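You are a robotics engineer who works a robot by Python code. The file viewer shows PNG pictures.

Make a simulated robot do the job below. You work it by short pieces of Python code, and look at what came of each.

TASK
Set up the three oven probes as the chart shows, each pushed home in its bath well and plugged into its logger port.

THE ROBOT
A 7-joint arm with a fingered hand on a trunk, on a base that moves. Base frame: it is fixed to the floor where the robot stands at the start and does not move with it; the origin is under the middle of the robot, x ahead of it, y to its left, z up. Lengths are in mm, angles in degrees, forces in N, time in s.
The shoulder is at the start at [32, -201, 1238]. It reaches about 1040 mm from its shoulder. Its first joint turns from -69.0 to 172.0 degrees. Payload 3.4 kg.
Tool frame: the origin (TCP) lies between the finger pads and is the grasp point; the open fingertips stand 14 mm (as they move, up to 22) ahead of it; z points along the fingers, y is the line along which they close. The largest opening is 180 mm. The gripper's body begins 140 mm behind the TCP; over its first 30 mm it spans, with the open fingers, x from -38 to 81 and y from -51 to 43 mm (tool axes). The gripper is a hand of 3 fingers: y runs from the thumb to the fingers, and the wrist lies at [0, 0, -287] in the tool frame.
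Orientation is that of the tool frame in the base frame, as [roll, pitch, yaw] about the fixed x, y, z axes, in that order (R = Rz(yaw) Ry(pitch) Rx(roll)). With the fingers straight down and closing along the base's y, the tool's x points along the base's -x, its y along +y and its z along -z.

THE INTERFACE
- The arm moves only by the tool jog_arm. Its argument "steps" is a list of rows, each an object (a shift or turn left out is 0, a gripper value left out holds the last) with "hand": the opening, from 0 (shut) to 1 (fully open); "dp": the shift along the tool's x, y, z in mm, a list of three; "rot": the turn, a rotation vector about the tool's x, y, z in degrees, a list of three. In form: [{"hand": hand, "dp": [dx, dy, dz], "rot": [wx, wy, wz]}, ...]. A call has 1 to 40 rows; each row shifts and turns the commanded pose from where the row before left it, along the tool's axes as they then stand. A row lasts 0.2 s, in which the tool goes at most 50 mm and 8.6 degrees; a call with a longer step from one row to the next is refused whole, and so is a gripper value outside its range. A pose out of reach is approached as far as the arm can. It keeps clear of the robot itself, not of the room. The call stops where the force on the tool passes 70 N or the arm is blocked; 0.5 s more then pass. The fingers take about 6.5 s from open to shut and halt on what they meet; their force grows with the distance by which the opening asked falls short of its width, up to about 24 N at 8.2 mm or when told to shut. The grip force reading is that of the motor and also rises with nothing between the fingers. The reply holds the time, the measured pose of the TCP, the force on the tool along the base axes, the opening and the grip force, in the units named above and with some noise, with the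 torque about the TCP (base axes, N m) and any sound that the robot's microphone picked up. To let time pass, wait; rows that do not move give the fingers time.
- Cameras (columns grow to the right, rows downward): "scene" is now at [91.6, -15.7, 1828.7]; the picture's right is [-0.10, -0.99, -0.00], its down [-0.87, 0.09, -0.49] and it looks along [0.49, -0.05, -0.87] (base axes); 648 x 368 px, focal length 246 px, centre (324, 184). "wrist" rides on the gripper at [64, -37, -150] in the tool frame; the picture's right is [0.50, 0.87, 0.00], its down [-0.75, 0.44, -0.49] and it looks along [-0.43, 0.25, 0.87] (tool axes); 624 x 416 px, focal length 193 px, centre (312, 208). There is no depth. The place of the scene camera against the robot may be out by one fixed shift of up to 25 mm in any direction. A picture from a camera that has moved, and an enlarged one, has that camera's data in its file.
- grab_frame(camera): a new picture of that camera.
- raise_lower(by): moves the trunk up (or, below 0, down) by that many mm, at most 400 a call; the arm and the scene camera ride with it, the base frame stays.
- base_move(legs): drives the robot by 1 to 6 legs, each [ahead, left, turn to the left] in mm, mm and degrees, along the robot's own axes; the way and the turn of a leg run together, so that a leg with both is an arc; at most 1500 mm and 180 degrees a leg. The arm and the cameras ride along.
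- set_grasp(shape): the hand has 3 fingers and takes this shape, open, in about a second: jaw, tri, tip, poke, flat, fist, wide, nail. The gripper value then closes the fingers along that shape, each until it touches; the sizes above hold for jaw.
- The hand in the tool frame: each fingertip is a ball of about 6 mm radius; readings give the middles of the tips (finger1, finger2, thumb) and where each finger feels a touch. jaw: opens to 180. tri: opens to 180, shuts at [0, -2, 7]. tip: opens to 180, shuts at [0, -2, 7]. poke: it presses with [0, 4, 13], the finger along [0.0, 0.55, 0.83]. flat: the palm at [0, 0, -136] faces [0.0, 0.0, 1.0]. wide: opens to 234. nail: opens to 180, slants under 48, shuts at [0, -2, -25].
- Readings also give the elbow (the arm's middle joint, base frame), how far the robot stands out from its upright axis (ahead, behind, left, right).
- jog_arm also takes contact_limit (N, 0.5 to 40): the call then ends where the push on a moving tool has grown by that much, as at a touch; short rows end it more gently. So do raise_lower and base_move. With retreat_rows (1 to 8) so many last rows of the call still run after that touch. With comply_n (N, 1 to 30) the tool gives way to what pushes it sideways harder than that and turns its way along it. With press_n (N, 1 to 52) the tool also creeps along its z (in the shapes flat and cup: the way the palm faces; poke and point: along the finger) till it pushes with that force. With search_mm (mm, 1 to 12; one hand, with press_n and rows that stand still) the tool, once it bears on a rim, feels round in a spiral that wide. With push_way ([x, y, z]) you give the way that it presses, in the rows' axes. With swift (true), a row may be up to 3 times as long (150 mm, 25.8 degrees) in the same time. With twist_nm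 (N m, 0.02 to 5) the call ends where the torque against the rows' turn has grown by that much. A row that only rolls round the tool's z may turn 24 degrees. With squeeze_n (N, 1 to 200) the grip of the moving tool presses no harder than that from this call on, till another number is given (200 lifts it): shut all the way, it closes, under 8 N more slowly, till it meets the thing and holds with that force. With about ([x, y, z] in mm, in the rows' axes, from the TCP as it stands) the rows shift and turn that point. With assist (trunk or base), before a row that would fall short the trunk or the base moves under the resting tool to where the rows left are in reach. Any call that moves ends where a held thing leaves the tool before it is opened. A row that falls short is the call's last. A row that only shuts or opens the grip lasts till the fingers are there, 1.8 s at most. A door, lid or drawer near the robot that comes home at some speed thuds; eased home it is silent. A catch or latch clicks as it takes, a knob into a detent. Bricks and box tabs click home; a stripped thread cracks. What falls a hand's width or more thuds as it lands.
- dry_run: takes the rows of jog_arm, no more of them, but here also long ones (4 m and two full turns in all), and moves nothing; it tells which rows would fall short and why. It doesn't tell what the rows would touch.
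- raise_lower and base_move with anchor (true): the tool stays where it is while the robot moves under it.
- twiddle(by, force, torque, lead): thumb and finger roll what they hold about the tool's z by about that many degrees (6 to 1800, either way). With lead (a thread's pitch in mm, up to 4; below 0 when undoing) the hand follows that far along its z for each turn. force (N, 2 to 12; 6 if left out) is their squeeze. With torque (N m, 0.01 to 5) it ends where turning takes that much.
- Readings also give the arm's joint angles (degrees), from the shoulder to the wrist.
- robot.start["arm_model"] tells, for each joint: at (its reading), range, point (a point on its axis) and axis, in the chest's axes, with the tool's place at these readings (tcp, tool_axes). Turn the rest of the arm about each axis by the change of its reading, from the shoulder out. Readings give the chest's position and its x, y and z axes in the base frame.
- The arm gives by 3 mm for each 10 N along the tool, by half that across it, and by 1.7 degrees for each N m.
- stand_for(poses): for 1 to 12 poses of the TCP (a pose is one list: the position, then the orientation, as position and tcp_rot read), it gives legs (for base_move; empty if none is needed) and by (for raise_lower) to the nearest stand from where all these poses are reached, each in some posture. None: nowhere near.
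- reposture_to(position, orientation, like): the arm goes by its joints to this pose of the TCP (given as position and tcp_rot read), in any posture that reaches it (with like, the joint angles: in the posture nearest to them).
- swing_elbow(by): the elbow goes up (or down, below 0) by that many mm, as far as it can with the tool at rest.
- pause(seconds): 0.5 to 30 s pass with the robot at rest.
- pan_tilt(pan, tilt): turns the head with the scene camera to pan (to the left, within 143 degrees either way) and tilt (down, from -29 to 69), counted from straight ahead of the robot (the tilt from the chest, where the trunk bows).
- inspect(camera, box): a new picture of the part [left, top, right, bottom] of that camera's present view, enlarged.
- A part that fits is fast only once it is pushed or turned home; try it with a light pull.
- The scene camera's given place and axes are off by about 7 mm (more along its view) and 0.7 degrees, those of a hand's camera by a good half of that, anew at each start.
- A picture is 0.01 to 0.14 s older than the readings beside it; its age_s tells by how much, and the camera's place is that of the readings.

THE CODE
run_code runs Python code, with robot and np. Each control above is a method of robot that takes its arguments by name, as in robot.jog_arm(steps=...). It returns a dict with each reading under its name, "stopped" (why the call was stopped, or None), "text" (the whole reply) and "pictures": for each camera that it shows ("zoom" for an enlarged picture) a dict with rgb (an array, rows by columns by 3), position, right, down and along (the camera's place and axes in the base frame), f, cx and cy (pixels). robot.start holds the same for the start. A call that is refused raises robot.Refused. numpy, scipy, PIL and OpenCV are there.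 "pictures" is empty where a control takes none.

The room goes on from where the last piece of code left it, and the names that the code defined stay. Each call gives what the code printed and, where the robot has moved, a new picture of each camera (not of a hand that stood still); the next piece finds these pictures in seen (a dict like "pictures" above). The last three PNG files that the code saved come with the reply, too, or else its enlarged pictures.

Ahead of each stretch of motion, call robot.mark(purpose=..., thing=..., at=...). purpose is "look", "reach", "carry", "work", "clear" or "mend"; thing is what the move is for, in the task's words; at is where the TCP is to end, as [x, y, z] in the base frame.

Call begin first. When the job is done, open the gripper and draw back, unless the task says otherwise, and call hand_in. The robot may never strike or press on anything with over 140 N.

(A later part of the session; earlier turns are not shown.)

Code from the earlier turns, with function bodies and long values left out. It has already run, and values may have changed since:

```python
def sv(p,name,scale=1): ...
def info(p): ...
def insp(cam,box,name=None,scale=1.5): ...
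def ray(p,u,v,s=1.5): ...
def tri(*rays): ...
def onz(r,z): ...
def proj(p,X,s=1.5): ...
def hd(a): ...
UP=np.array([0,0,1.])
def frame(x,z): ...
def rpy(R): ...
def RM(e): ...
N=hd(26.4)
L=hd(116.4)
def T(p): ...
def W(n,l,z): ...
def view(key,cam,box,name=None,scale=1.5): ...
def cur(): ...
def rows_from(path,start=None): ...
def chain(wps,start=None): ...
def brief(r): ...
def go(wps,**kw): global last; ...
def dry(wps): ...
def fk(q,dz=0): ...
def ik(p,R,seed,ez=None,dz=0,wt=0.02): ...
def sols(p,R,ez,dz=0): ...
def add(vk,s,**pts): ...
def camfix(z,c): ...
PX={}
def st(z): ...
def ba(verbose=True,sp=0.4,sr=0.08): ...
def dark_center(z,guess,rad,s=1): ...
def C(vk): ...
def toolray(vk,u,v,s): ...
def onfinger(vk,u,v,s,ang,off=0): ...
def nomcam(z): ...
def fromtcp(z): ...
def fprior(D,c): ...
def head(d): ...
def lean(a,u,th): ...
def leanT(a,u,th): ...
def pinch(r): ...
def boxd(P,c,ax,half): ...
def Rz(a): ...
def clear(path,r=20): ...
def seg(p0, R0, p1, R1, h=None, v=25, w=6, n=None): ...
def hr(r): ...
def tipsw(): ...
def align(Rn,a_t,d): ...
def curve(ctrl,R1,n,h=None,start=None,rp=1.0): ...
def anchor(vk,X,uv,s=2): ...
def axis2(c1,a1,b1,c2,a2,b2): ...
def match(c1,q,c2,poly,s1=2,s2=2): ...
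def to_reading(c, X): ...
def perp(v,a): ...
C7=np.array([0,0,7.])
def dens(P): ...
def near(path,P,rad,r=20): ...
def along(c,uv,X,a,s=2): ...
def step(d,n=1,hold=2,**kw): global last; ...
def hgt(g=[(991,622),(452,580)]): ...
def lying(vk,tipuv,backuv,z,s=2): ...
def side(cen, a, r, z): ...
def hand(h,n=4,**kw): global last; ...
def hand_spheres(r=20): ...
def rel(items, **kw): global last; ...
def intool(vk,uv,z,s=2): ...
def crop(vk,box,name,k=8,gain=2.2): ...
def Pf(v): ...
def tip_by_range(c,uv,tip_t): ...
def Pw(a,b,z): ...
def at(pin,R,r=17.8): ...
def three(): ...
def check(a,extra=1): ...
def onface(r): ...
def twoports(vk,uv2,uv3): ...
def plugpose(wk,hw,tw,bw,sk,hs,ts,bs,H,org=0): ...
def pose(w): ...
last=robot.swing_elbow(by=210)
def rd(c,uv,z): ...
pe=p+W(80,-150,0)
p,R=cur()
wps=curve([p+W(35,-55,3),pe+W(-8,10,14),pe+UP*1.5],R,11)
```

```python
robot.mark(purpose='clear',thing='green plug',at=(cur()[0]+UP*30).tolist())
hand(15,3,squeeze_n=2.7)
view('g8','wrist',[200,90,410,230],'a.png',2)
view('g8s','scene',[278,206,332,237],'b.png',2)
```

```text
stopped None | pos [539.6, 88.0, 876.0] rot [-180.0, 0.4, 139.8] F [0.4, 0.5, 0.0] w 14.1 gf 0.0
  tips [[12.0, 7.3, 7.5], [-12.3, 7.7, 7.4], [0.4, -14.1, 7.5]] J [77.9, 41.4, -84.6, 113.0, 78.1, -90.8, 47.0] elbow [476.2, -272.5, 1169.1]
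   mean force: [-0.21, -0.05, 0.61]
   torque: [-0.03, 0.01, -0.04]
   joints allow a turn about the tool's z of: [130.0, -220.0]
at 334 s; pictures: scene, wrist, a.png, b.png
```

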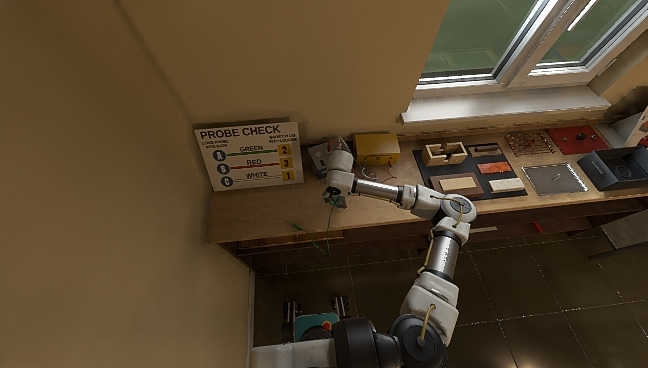

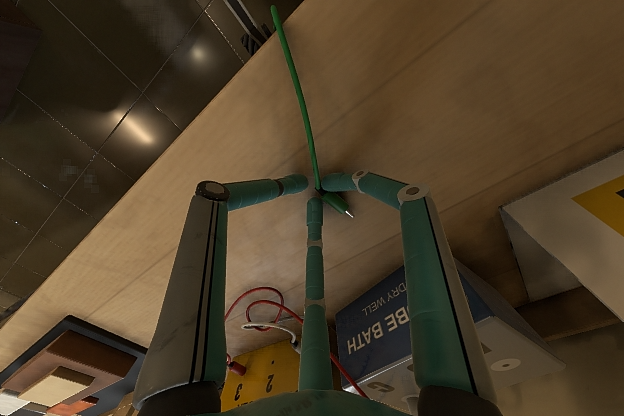

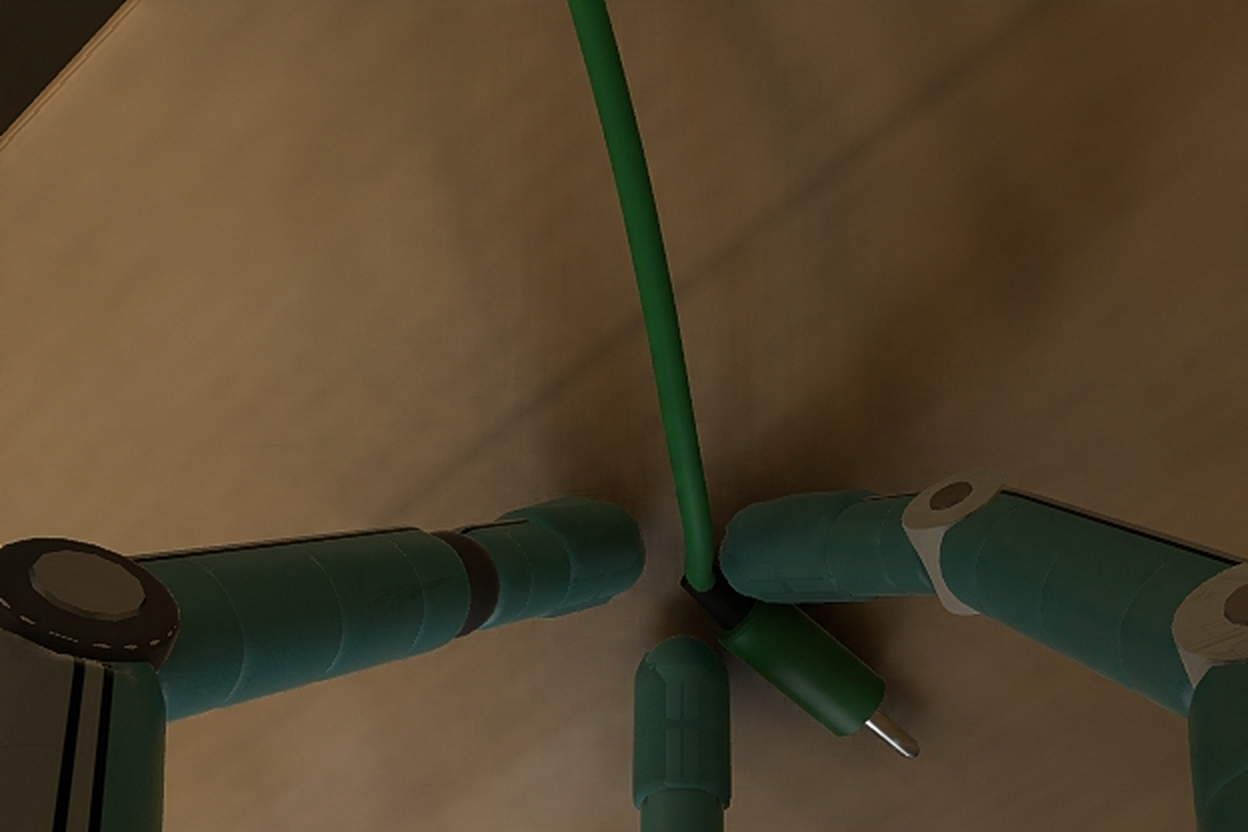

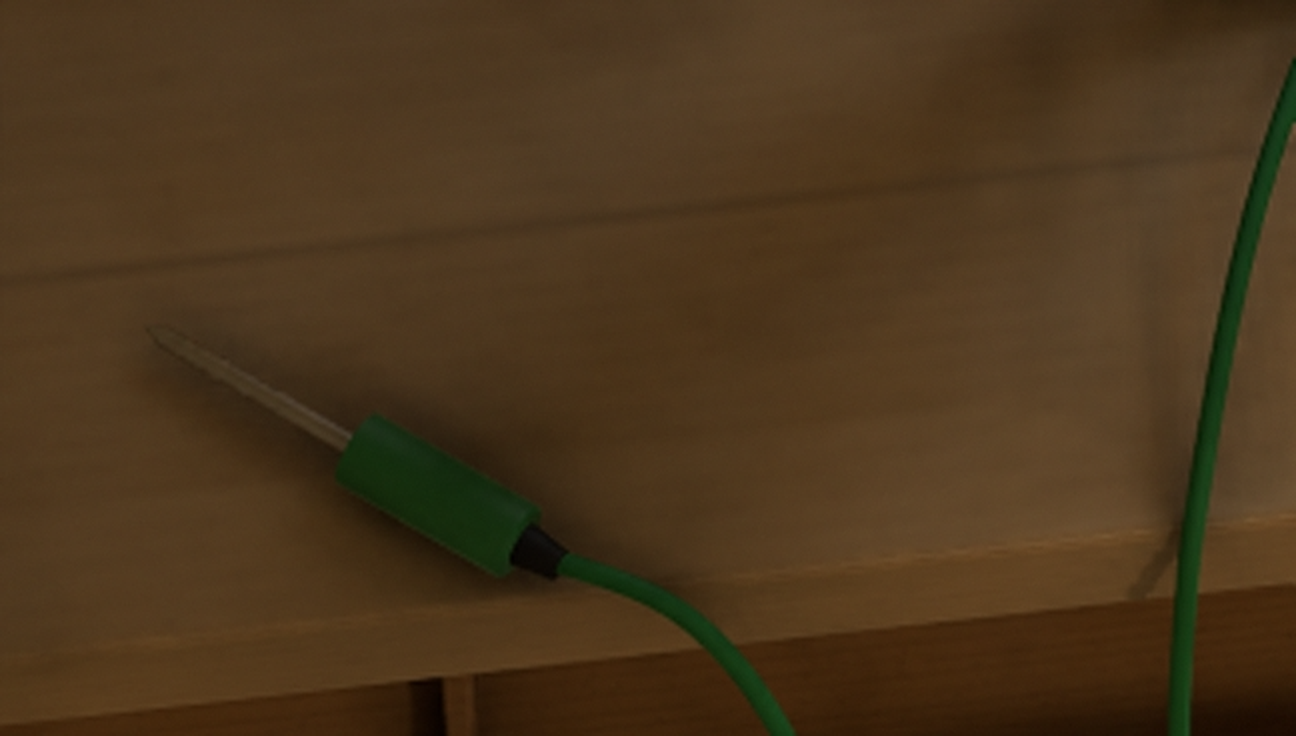

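```python
step(hd(178)*8,n=3,hold=2)
view('g8','wrist',[200,90,410,230],'a.png',2)
```

```text
[ 514.8 -158.9  876. ] F [-0.46, -0.19, -0.08] gf 0.1 w 14.2 None None
at 335 s; pictures: scene, wrist, a.png
```

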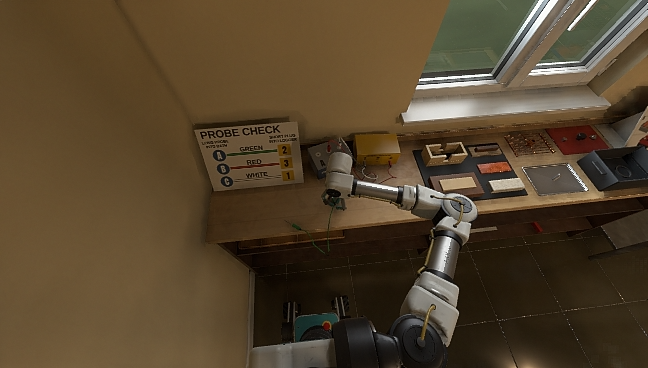

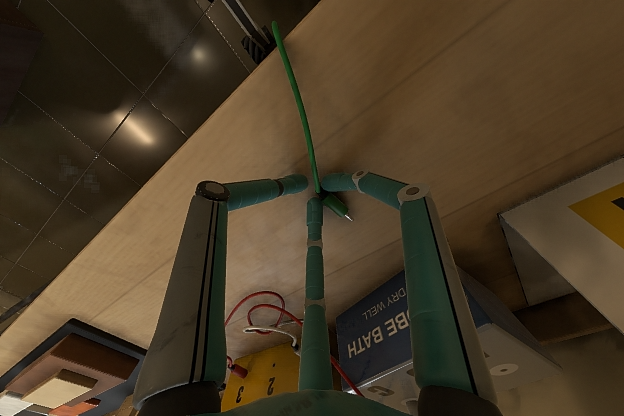

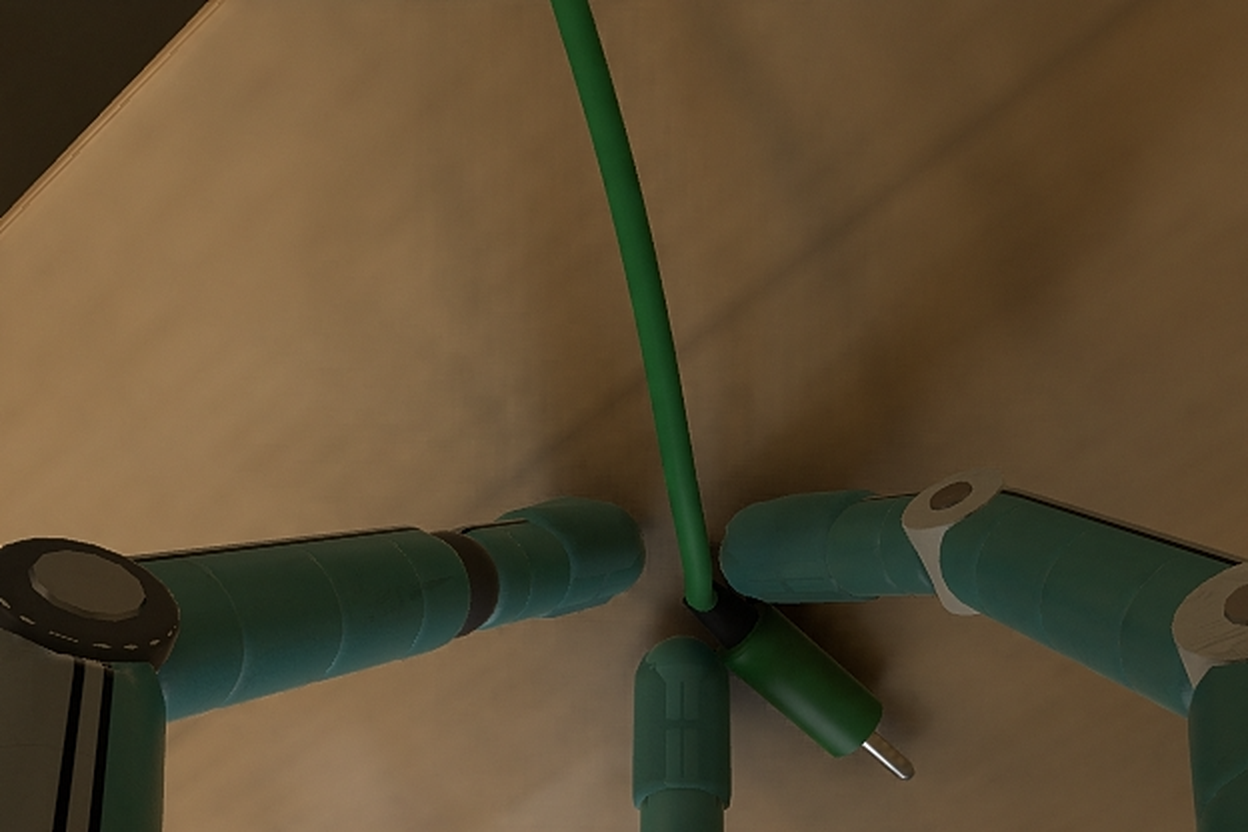

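```python
c5=C('g5');gb=rd(c5,(624,280),866);gf_=rd(c5,(1030,285),866);ga=(gf_-gb);ga[2]=0;ga/=np.linalg.norm(ga);print(T(gb),T(gf_),head(ga))
bs,as_=lying('g8s',(150,329),(523,541),866)
Rg=leanT(ga,UP,57);pin=gb+ga*11;pin[2]=867;gP=at(pin,Rg,17.5)
p,R=cur()
wps=[dict(p=p+UP*12,R=R,h=19/180,n=2)]+curve([p+UP*55,gP['p']+UP*60+W(20,-40,0),gP['p']+UP*24],Rg,18,h=23/180,start=(p+UP*12,R))
print(clear(chain(wps),r=17));dry(wps+[gP])
```

```text
[425.2   2.6 864.1] [446.4  30.4 864. ] 79.07731952096883
g8s tip [473.3  67.3 866. ] back [427.2   4.4 866. ] len 78.0 head 80.1
{'table': (8.9, 0, 0), 'bath': (101.2, 0, 24), 'logger': (160.4, 0, 24), 'wall': (241.0, 1, 48), 'chart': (112.6, 0, 0)}
every row is in reach
fingertips at the last pose, as now bent (base frame): [[382.0, 215.0, 886.0], [392.0, 202.0, 869.0], [368.0, 206.0, 869.0]]
at 335 s; pictures: scene, wrist
```

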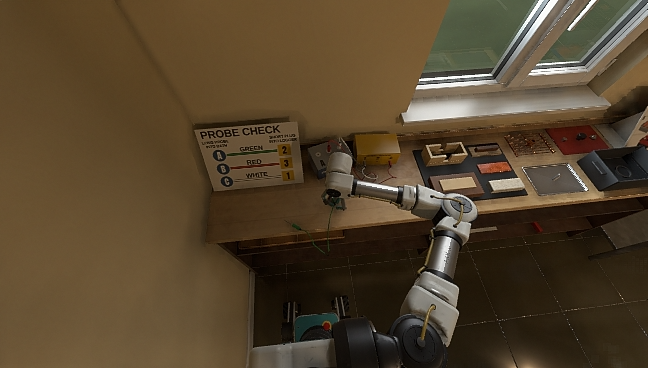

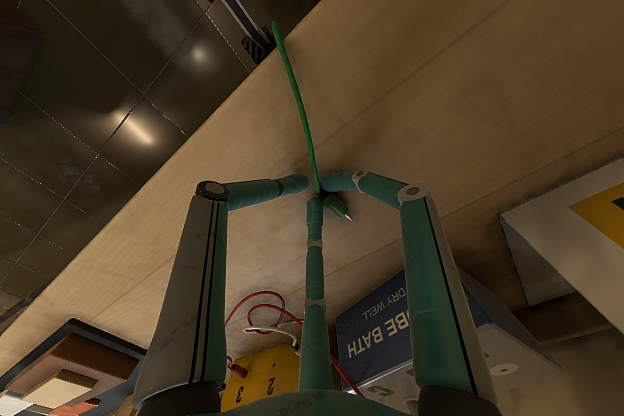

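```python
robot.mark(purpose='reach',thing='green probe',at=gP['p'].tolist())
go(wps)
view('h0','wrist',[250,130,375,213],'a.png',2)
view('h0s','scene',[278,206,332,237],'b.png',2)
for q in tipsw(): print(T(q))
```

```text
20 rows
stopped None | pos [378.9, 200.6, 902.3] rot [142.0, -46.9, 126.1] F [-0.3, -0.2, -0.1] w 21.7 gf 0.0
  tips [[14.9, 9.0, 7.2], [-15.6, 8.8, 7.9], [-0.1, -17.5, 8.6]] J [34.4, 52.9, -75.9, 139.7, 9.0, -44.2, 101.6] elbow [360.6, -395.1, 1030.6]
   torque: [0.01, -0.01, 0.01]
   joints allow a turn about the tool's z of: [140.0, -340.0]
[438.2  23.3 913.1]
[441.9   3.3 890.4]
[418.1  22.3 890.2]
at 340 s; pictures: scene, wrist, a.png, b.png
```

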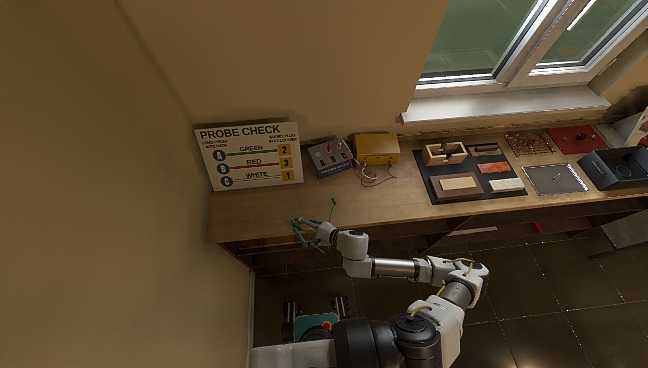

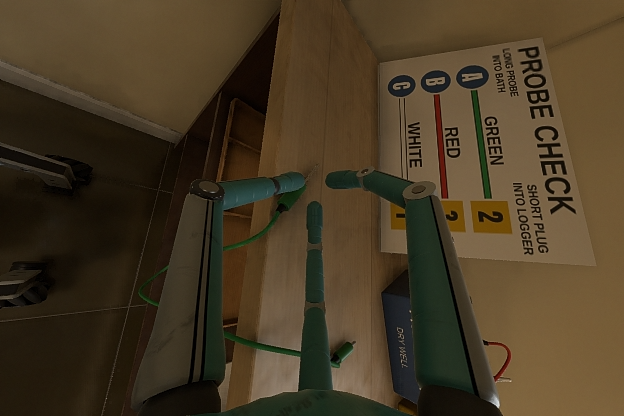

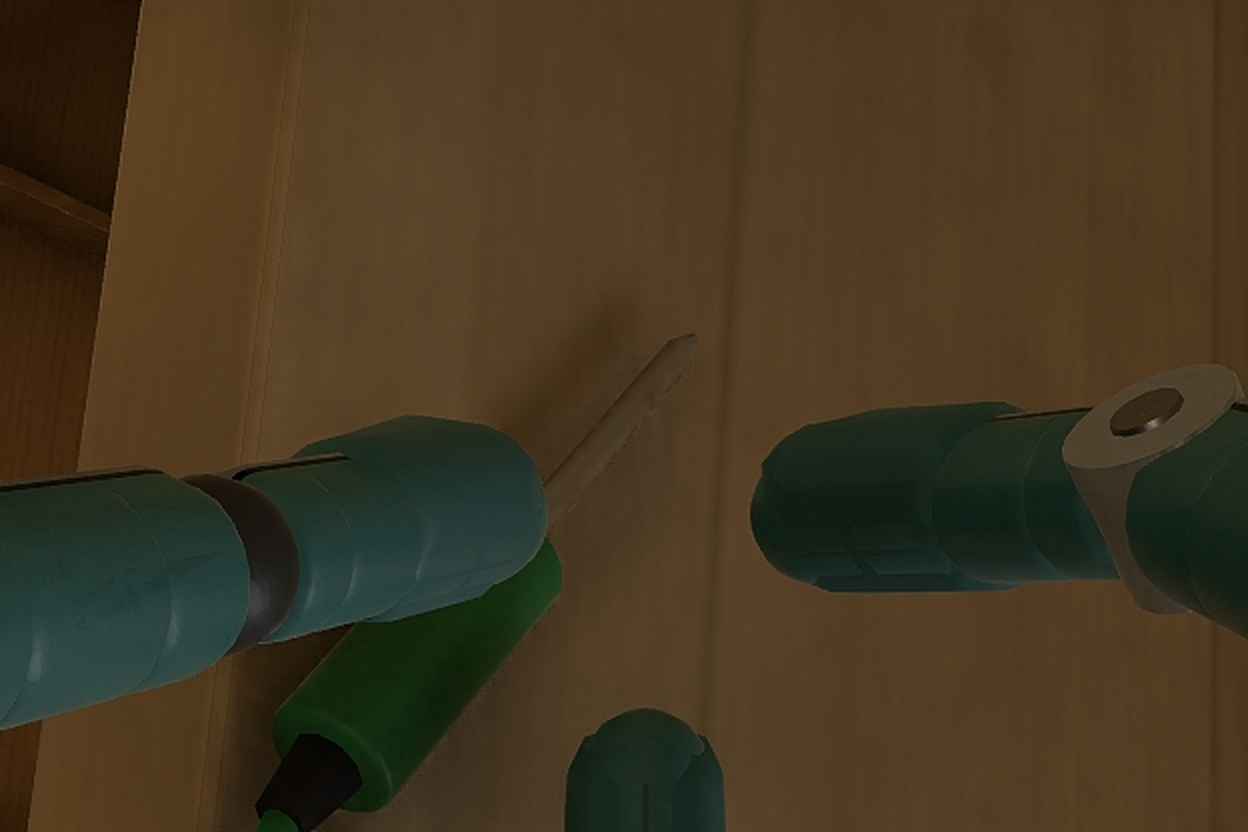

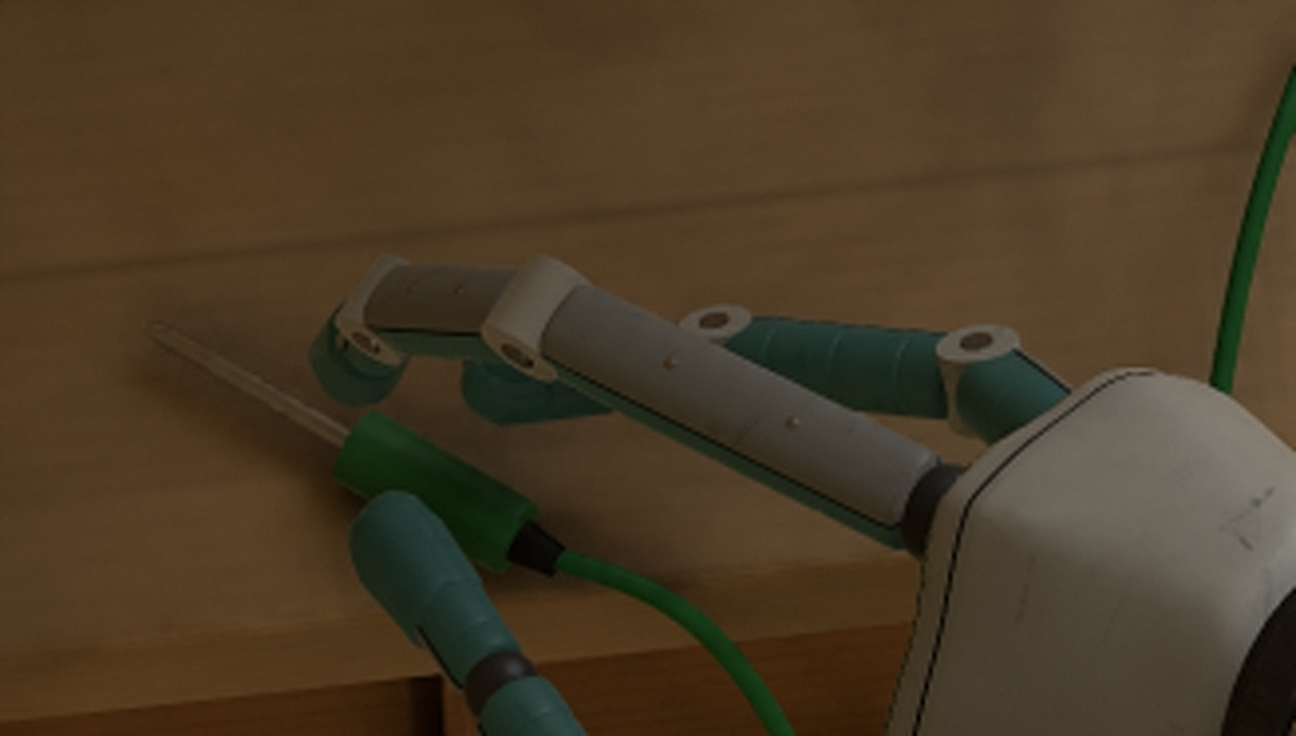

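```python
cw=C('h0')
for z in (864,866,868):
    b=rd(cw,(330,760),z);t=rd(cw,(695,335),z);print(z,T(b),T(t),np.linalg.norm(t-b).round(1),head(t-b).round(1))
tw=tipsw();cs=anchor('h0s',tw[2],(387,527));print([proj(cs,q,2) for q in tw],T(cs['position']-C('h0s')['position']))
cr=dict(cw);cr['position']=cw['position']+to_reading(cw,gb)-gb
for a_,b_ in [((330,760),(520,538)),((695,335),(147,325))]: X,e=tri(ray(cr,*a_,2),ray(cs,*b_,2));print(T(X),e)
print(T(onz(ray(cs,520,538,2),865)),T(onz(ray(cs,147,325,2),865)))
print('mid',T((tw[1]+tw[2])/2))
```

```text
864 [425.3   4.7 863.4] [473.5  69.3 863.6] 80.6 79.7
866 [423.8   4.1 865.4] [471.4  67.9 865.6] 79.5 79.7
868 [422.3   3.6 867.4] [469.3  66.5 867.6] 78.5 79.7
[array([361.7, 365.7]), array([491.6, 382.2]), array([387., 527.])] [-4.  -3.  -1.7]
[420.3   2.  870.7] [0.8, 0.8]
[466.6  64.1 870.3] [0.5, 0.5]
[422.9   1.6 865. ] [469.2  64.4 865. ]
mid [430.   12.8 890.3]
at 340 s; pictures: none, as the robot has not moved
```

```python
p,R=cur();d=W(0.5,-0.3,0)
go([dict(p=p+d-UP*18,n=4),dict(p=p+d-UP*28,v=0.7)],contact_limit=2.5)
p,R=cur()
for q,tc in zip(tipsw(),last.get('touch') or [None]*3): print(T(q),T(p+R@np.array(tc)) if isinstance(tc,(list,tuple)) else None)
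view('h1','wrist',[260,135,385,218],'a.png',2)
view('h1s','scene',[278,206,332,237],'b.png',2)
```

```text
19 rows
stopped stopped in row 17: the force on the tool changed by as much as was asked; the commanded pose now lies on the row's line, as far along as the tool got | pos [379.4, 201.4, 878.1] rot [142.2, -46.9, 126.0] F [0.3, -0.1, 1.3] w 23.8 gf 0.0
  tips [[14.9, 9.0, 7.2], [-15.6, 10.0, 7.0], [0.5, -16.6, 7.3]] J [32.3, 52.4, -76.8, 136.7, 5.9, -41.4, 102.0] elbow [353.8, -396.9, 1021.4]
   torque: [0.01, -0.03, -0.02]
   touch: [-, -, [-3.3, -19.2, 14.8]]
   joints allow a turn about the tool's z of: [140.0, -350.0]
   stopped in row 17: the force on the tool changed by as much as was asked; the commanded pose now lies on the row's line, as far along as the tool got
[439.   23.8 888.9] None
[443.3   2.8 867.1] None
[418.9  22.1 867.6] [420.9  25.4 859.7]
at 344 s; pictures: scene, wrist, a.png, b.png
```

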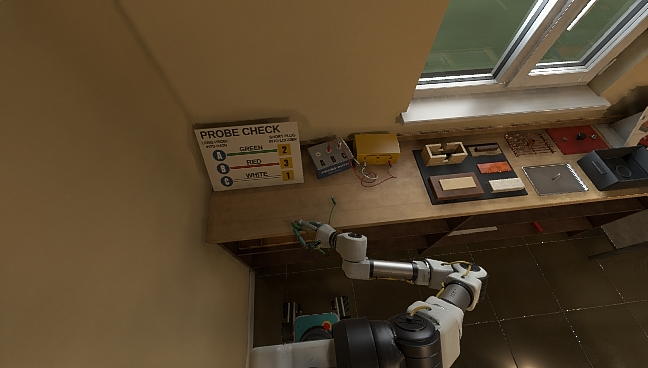

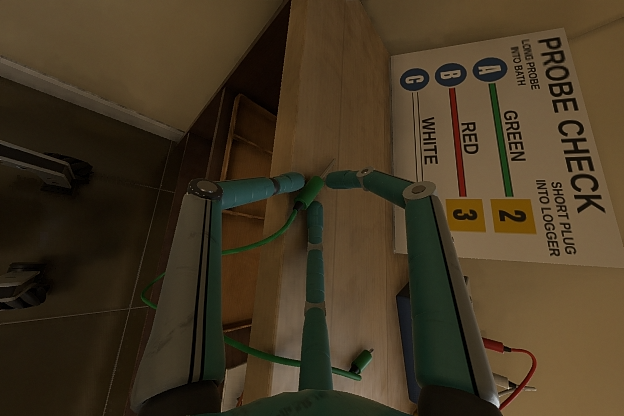

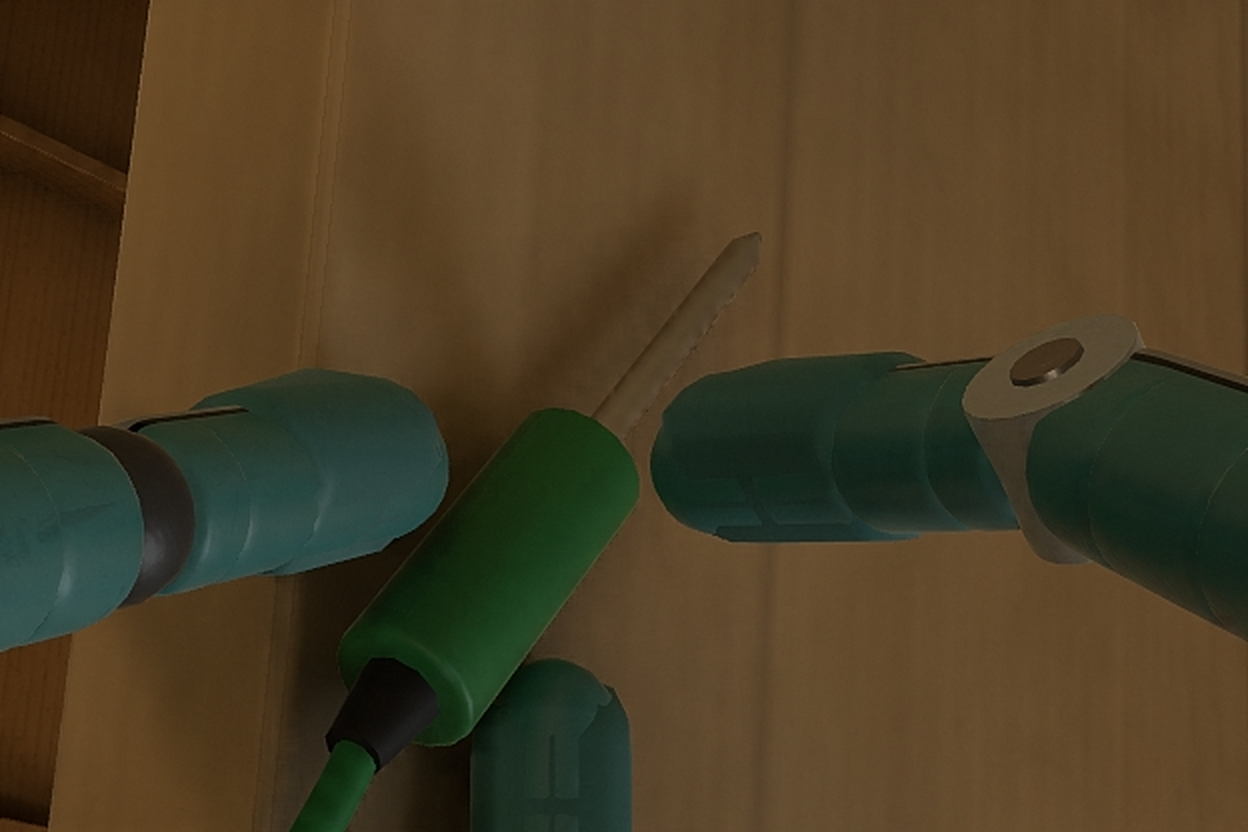

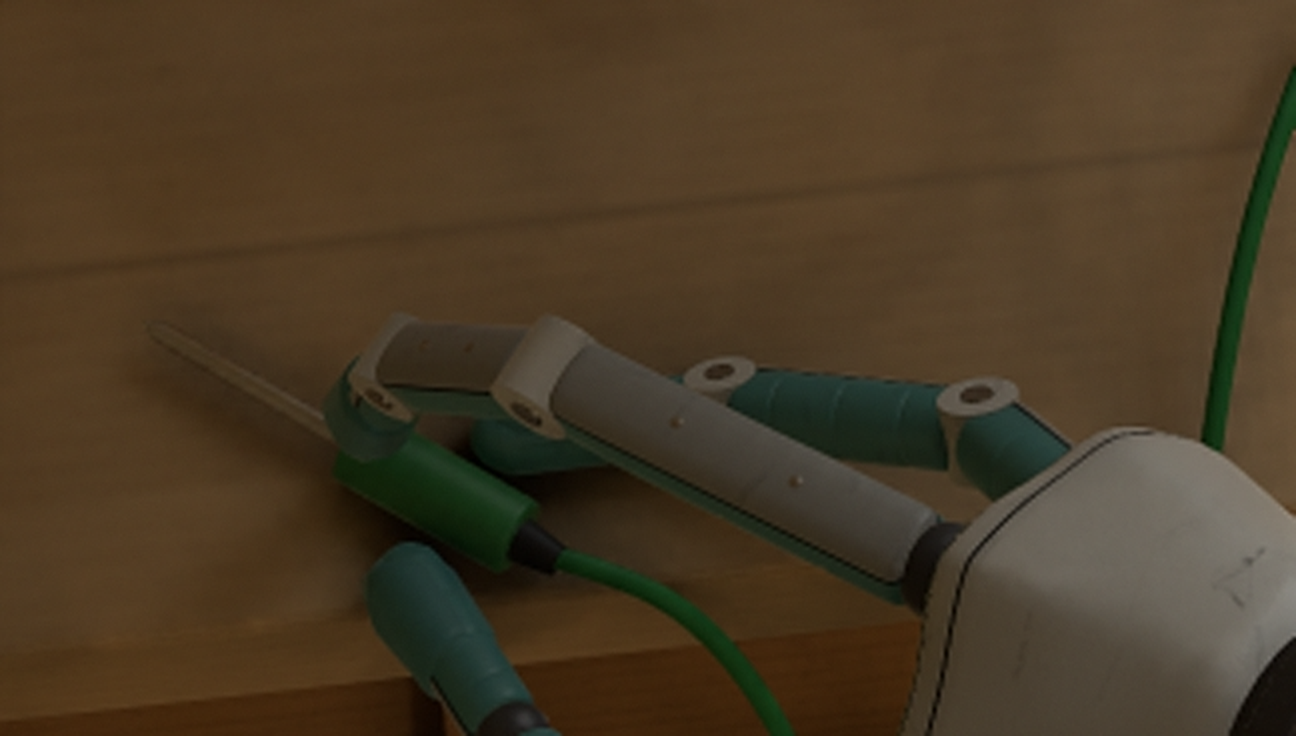

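```python
rel([(-UP*1.5+W(0.4,-0.6,0),2,19),(-UP*1.5,2,15),(0,3,None)],squeeze_n=2.7)
p,R=cur()
for q,tc in zip(tipsw(),last.get('touch') or [None]*3): print(T(q),T(p+R@np.array(tc)) if isinstance(tc,(list,tuple)) else None)
view('h2','wrist',[260,135,385,218],'a.png',2)
view('h2s','scene',[278,206,332,237],'b.png',2)
```

```text
stopped None | pos [380.1, 201.7, 877.3] rot [142.1, -47.0, 126.2] F [-0.7, -1.3, 4.0] w 15.1 gf 1.8
  tips [[9.4, 4.9, 6.3], [-11.4, 8.3, 7.2], [0.4, -13.1, 7.5]] J [32.0, 52.6, -76.7, 136.4, 5.8, -40.8, 101.9] elbow [349.7, -394.8, 1020.8]
   mean force: [-0.75, -0.37, 3.13]
   torque: [0.01, 0.1, 0.03]
   touch: [-, [-9.4, 2.3, 7.0], [-2.5, -13.0, 12.2]]
   joints allow a turn about the tool's z of: [140.0, -350.0]
[436.4  20.7 882.8] None
[442.2   6.3 868.6] [436.7   9.3 867.6]
[422.7  21.  868.1] [425.5  22.2 863.5]
at 346 s; pictures: scene, wrist, a.png, b.png
```

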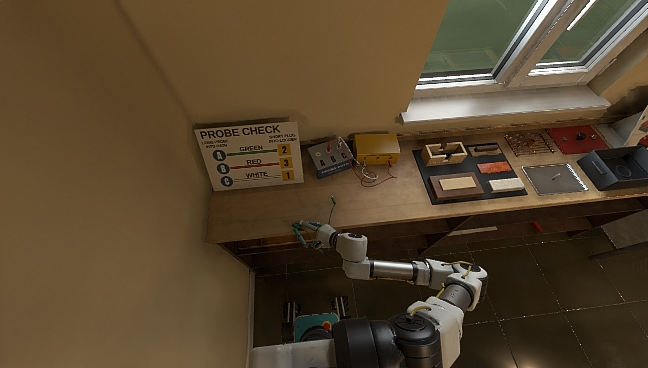

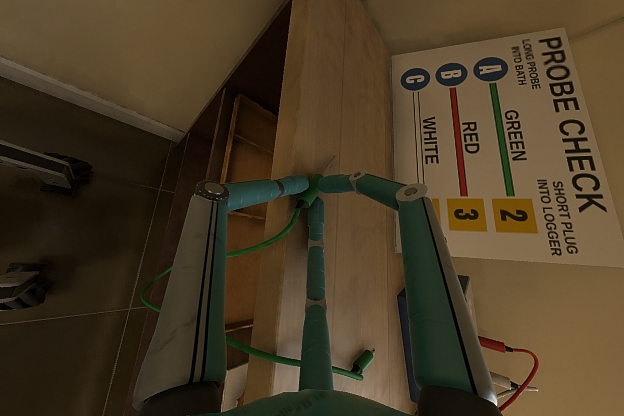

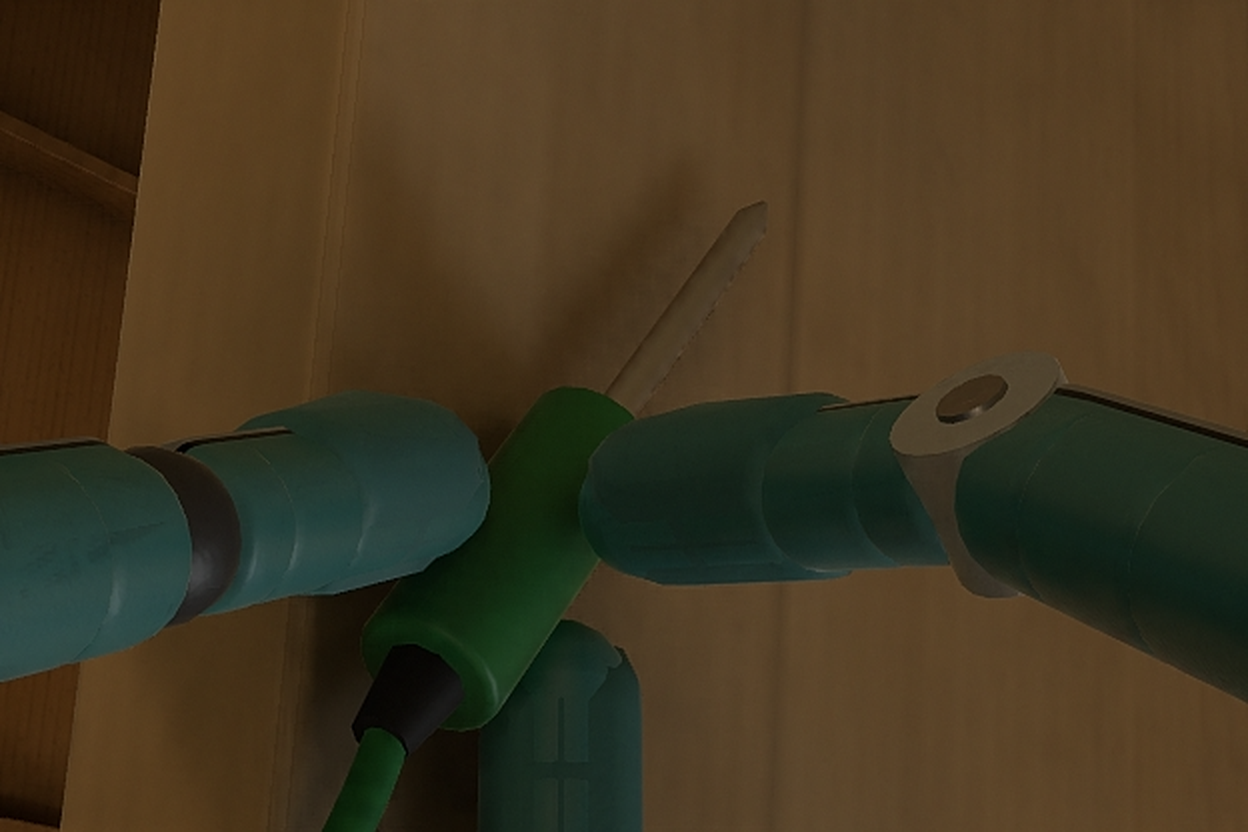

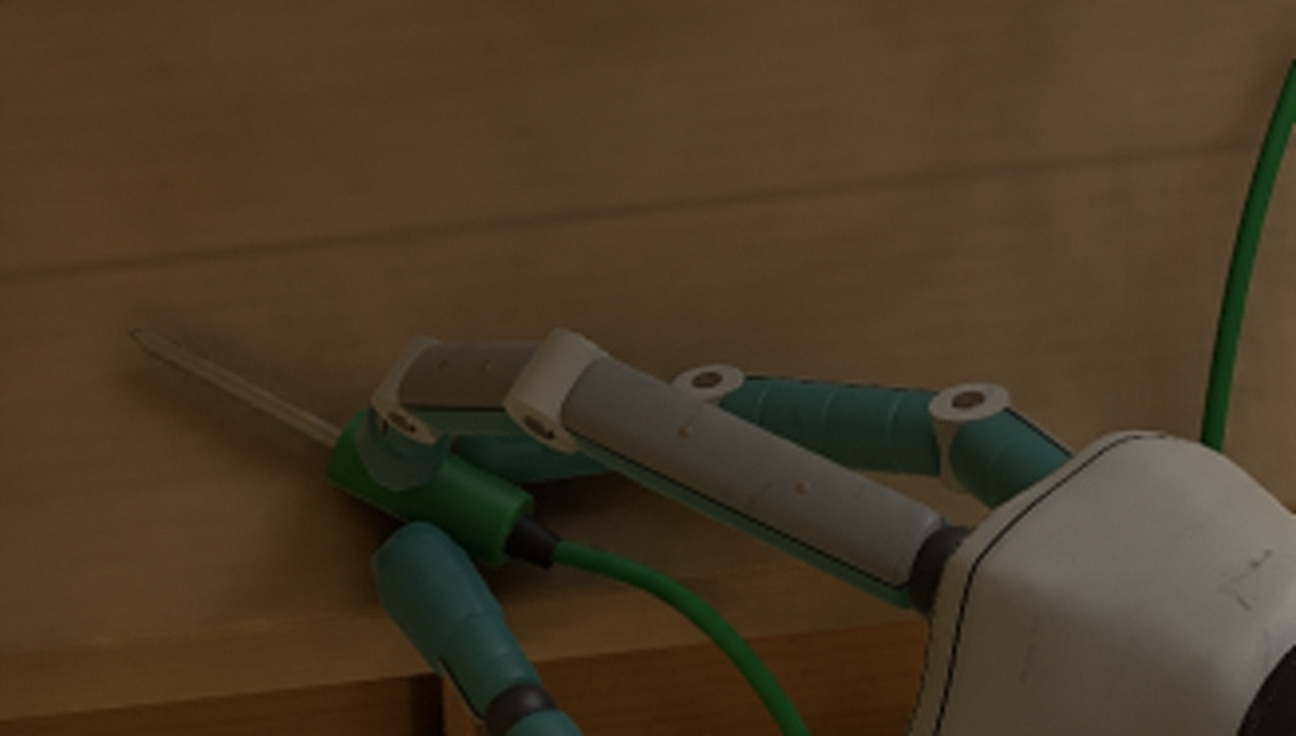

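```python
tip_t=intool('h2',(764,203),866.5);bk_t=intool('h2',(428,673),866.5);print(tip_t,bk_t,np.linalg.norm(tip_t-bk_t))
robot.mark(purpose='carry',thing='green probe to bath well A',at=(PX['A']+UP*85).tolist())
rel([(UP*1.5,2,12),(UP*4+N*1,2,None),(UP*8+N*8,2,None),(UP*12+N*25,3,None)])
view('h3','wrist',[260,135,385,218],'a.png',2)
view('h3s','scene',[272,198,326,229],'b.png',2)
```

```text
[27.3 12.5 65.3] [-11.3  -5.6  -1. ] 78.80569250613257
stopped None | pos [409.2, 218.3, 901.0] rot [142.2, -46.9, 126.1] F [-1.1, 0.5, -0.1] w 15.7 gf 2.6
  tips [[8.2, 3.3, 6.2], [-10.8, 7.0, 5.8], [-1.3, -14.4, 6.9]] J [38.6, 51.7, -75.9, 135.6, 14.2, -42.1, 99.9] elbow [373.1, -380.3, 1034.1]
   torque: [0.0, -0.01, -0.03]
   touch: [-, [-9.0, 2.4, 7.2], [-2.6, -9.7, 7.2]]
   joints allow a turn about the tool's z of: [140.0, -350.0]
at 349 s; pictures: scene, wrist, a.png, b.png
```

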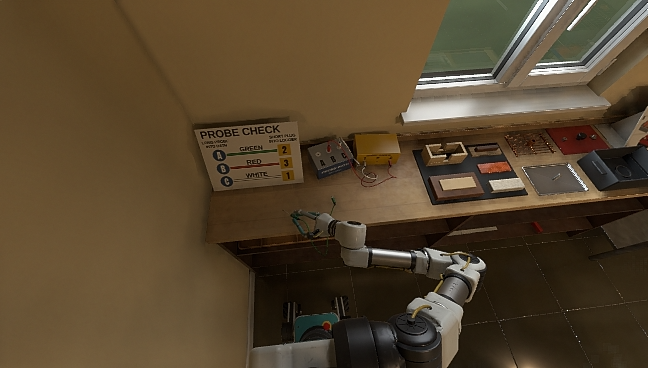

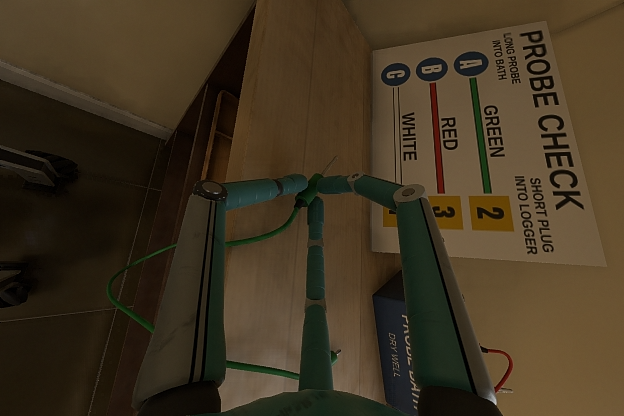

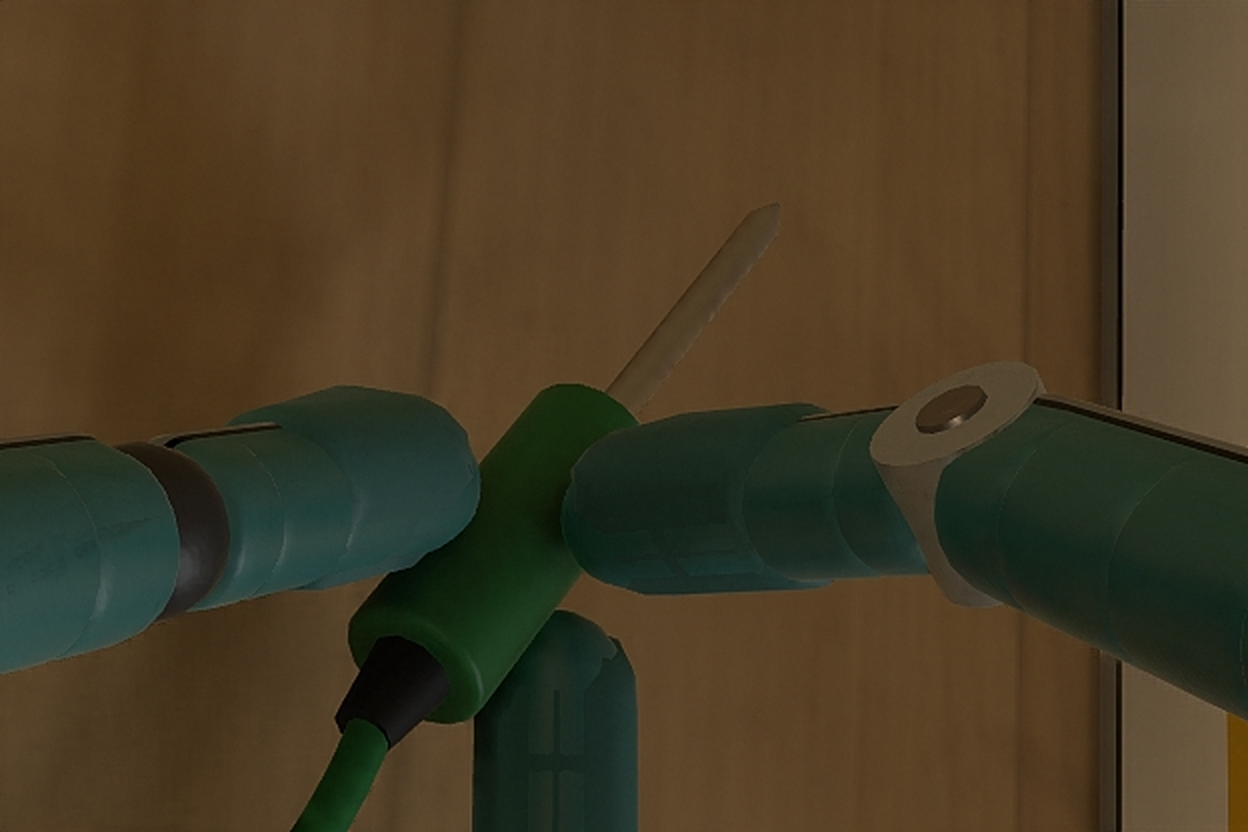

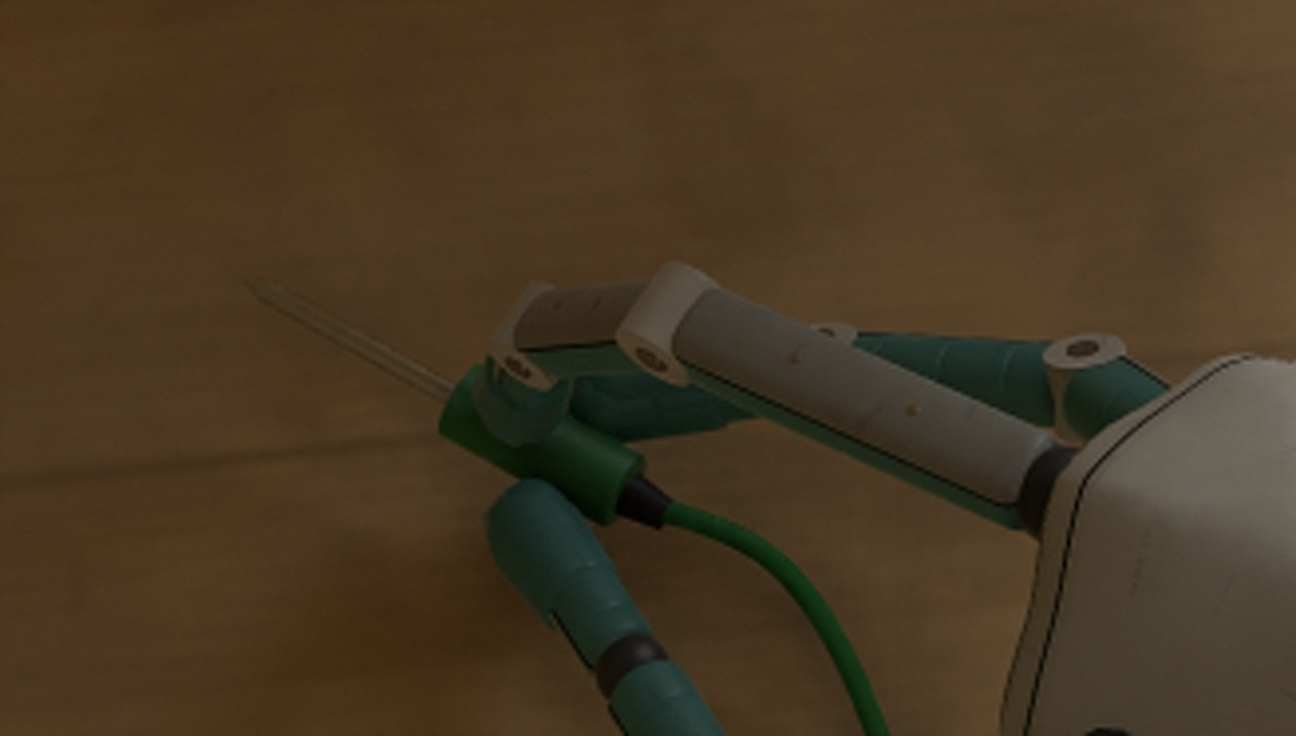

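```python
c=C('h3');p,R=cur()
tip_t=R.T@(to_reading(c,tip_by_range(c,(778,205),tip_t))-p);bk_t=R.T@(to_reading(c,tip_by_range(c,(414,665),bk_t))-p);a_t=(tip_t-bk_t)/np.linalg.norm(tip_t-bk_t);print(tip_t,bk_t,T(R@a_t*100))
HA=PX['A'];c10=anchor('r10',HA,(268,306));print(T(c10['position']-C('r10')['position']),T(c10['position']))
def onplane(r,P0,nrm):
    o,d=r;return o+d*((P0-o)@nrm)/(d@nrm)
cb=onz(ray(c10,118,601,2),861);print('chart corner',T(cb),[T(onplane(ray(c10,*uv,2),cb,-N*0.872+UP*0.49)) for uv in [(90,330),(72,180),(51,0)]])
RL=[onplane(ray(c10,*uv,2),PX['B'],hd(350)) for uv in [(381,212),(376,185),(395,164),(430,170),(470,195),(510,230),(545,285)]];print([T(x) for x in RL])
RLd=dens([PX['B']]+RL)
S=hand_spheres(14)
for u in (150,165,180,195,215,230,240):
    Rb=align(leanT(-UP,hd(u),57),a_t,-UP);pb=HA+UP*10-Rb@tip_t
    P=pb+S[:,:3]@Rb.T;dv=c10['position']-HA;dv/=np.linalg.norm(dv);occ=np.linalg.norm(np.cross(P-HA-UP*5,dv),axis=1)-S[:,3]
    Rc=leanT(-UP,hd(u),68);pc=HA+UP*18-Rc@C7
    print(u,'sight',occ.min().round(0),occ.argmin(),'chart',clear([(pb-UP*35,Rb,0)],14)['chart'],clear([(pc,Rc,0)],18)['chart'],'red',near([(pb-UP*35,Rb,0),(pc,Rc,0)],RLd,3,16).round(0))
```

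```text
[27.9 13.9 65.1] [-11.3  -7.   -0.7] [58.8 80.9  2.3]
[-1.9  0.1 -1.5] [  71.6  -50.  1831.6]
chart corner [645.5 -27.9 861. ] [array([708.6, -28.2, 973.4]), array([ 740.5,  -27.4, 1030.2]), array([ 776.3,  -26.7, 1093.8])]
[array([ 749.9, -153.2,  982.2]), array([ 751.5, -150.9,  997.9]), array([ 746.5, -157.7, 1016.3]), array([ 737.1, -170.5, 1022.2]), array([ 726.1, -185.4, 1018. ]), array([ 714.8, -200.7, 1007.7]), array([ 704.1, -215.3,  983.3])]
150 sight 26.0 0 chart (11.5, 0, 26) (11.8, 0, 7) red [39. 32.]
165 sight 2.0 49 chart (12.7, 0, 24) (22.0, 0, 28) red [35. 25.]
180 sight -11.0 49 chart (11.6, 0, 24) (19.3, 0, 24) red [30. 16.]
195 sight -20.0 48 chart (18.2, 0, 23) (14.7, 0, 24) red [21.  7.]
215 sight -4.0 48 chart (29.3, 0, 22) (14.2, 0, 24) red [11. -1.]
230 sight 14.0 2 chart (36.4, 0, 22) (20.7, 0, 24) red [8. 5.]
240 sight 20.0 1 chart (42.3, 0, 22) (25.6, 0, 23) red [ 8. 10.]
at 349 s; pictures: none, as the robot has not moved
```

```python
def chartd(path,r=14):
    S=hand_spheres(r);o=[]
    for p,R,h in path:
        P=p+S[:,:3]@R.T;n=P@N;l=P@L;z=P[:,2]-861
        a=np.abs((645.5-n)*0.872+z*0.49);b=np.maximum(-28-l,0);c=np.maximum((n-645.5)*0.49+z*0.872-300,0)
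        d=np.sqrt(a*a+b*b+c*c)-S[:,3];o.append((round(float(d.min()),1),int(d.argmin())))
    return o
for u in (150,155,160,165,170,175):
    Rb=align(leanT(-UP,hd(u),57),a_t,-UP);pb=HA+UP*10-Rb@tip_t
    P=pb+S[:,:3]@Rb.T;occ=np.linalg.norm(np.cross(P-HA-UP*5,dv),axis=1)-S[:,3]
    Rc=leanT(-UP,hd(u),68);pc=HA+UP*18-Rc@C7
    print(u,occ.min().round(0),chartd([(pb,Rb,0),(pb-UP*35,Rb,0)]),chartd([(pc+UP*26,Rc,0),(pc,Rc,0)],17))
Rb=align(leanT(-UP,hd(158),57),a_t,-UP);pb=HA+UP*12-Rb@tip_t
wps=curve([W(560,-20,985),pb+W(-90,0,25),pb],Rb,28,rp=0.9)
print(clear(chain(wps),14),min(chartd(chain(wps))));dry(wps+[dict(p=pb-UP*36,R=Rb),dict(p=pc,R=Rc)])
for w in wps[::2]+wps[-1:]: print(T(w['p']+w['R']@tip_t),end=' ')
```

```text
150 26.0 [(19.3, 24), (12.8, 26)] [(25.9, 6), (17.1, 7)]
155 24.0 [(19.3, 24), (13.3, 24)] [(27.5, 26), (22.5, 7)]
160 14.0 [(20.5, 24), (11.9, 24)] [(25.5, 26), (23.8, 27)]
165 2.0 [(22.5, 24), (11.7, 24)] [(24.2, 26), (22.3, 26)]
170 -10.0 [(25.0, 23), (12.7, 24)] [(21.5, 24), (20.4, 26)]
175 -19.0 [(27.1, 23), (14.9, 24)] [(18.8, 24), (19.2, 26)]
{'table': (29.6, 0, 30), 'bath': (61.4, 27, 0), 'logger': (178.4, 27, 30), 'wall': (61.9, 27, 24), 'chart': (15.0, 27, 24)} (20.6, 24)
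every row is in reach
fingertips at the last pose, as now bent (base frame): [[698.0, 232.0, 960.0], [712.0, 243.0, 966.0], [712.0, 219.0, 966.0]]
[510.6  69.7 894.8] [524.   63.6 902.5] [540.2  54.9 911.6] [558.4  43.4 921.4] [577.9  29.2 931.3] [598.1  12.7 940.6] [618.3  -5.6 948.6] [638.2 -24.4 955.1] [657.2 -43.  959.6] [675.2 -60.1 962.3] [692.  -74.7 963.1] [707.1 -86.6 962.2] [720.  -95.6 960.1] [ 730.6 -101.6  957.5] [ 734.8 -103.7  956.2]
at 349 s; pictures: scene, wrist
```

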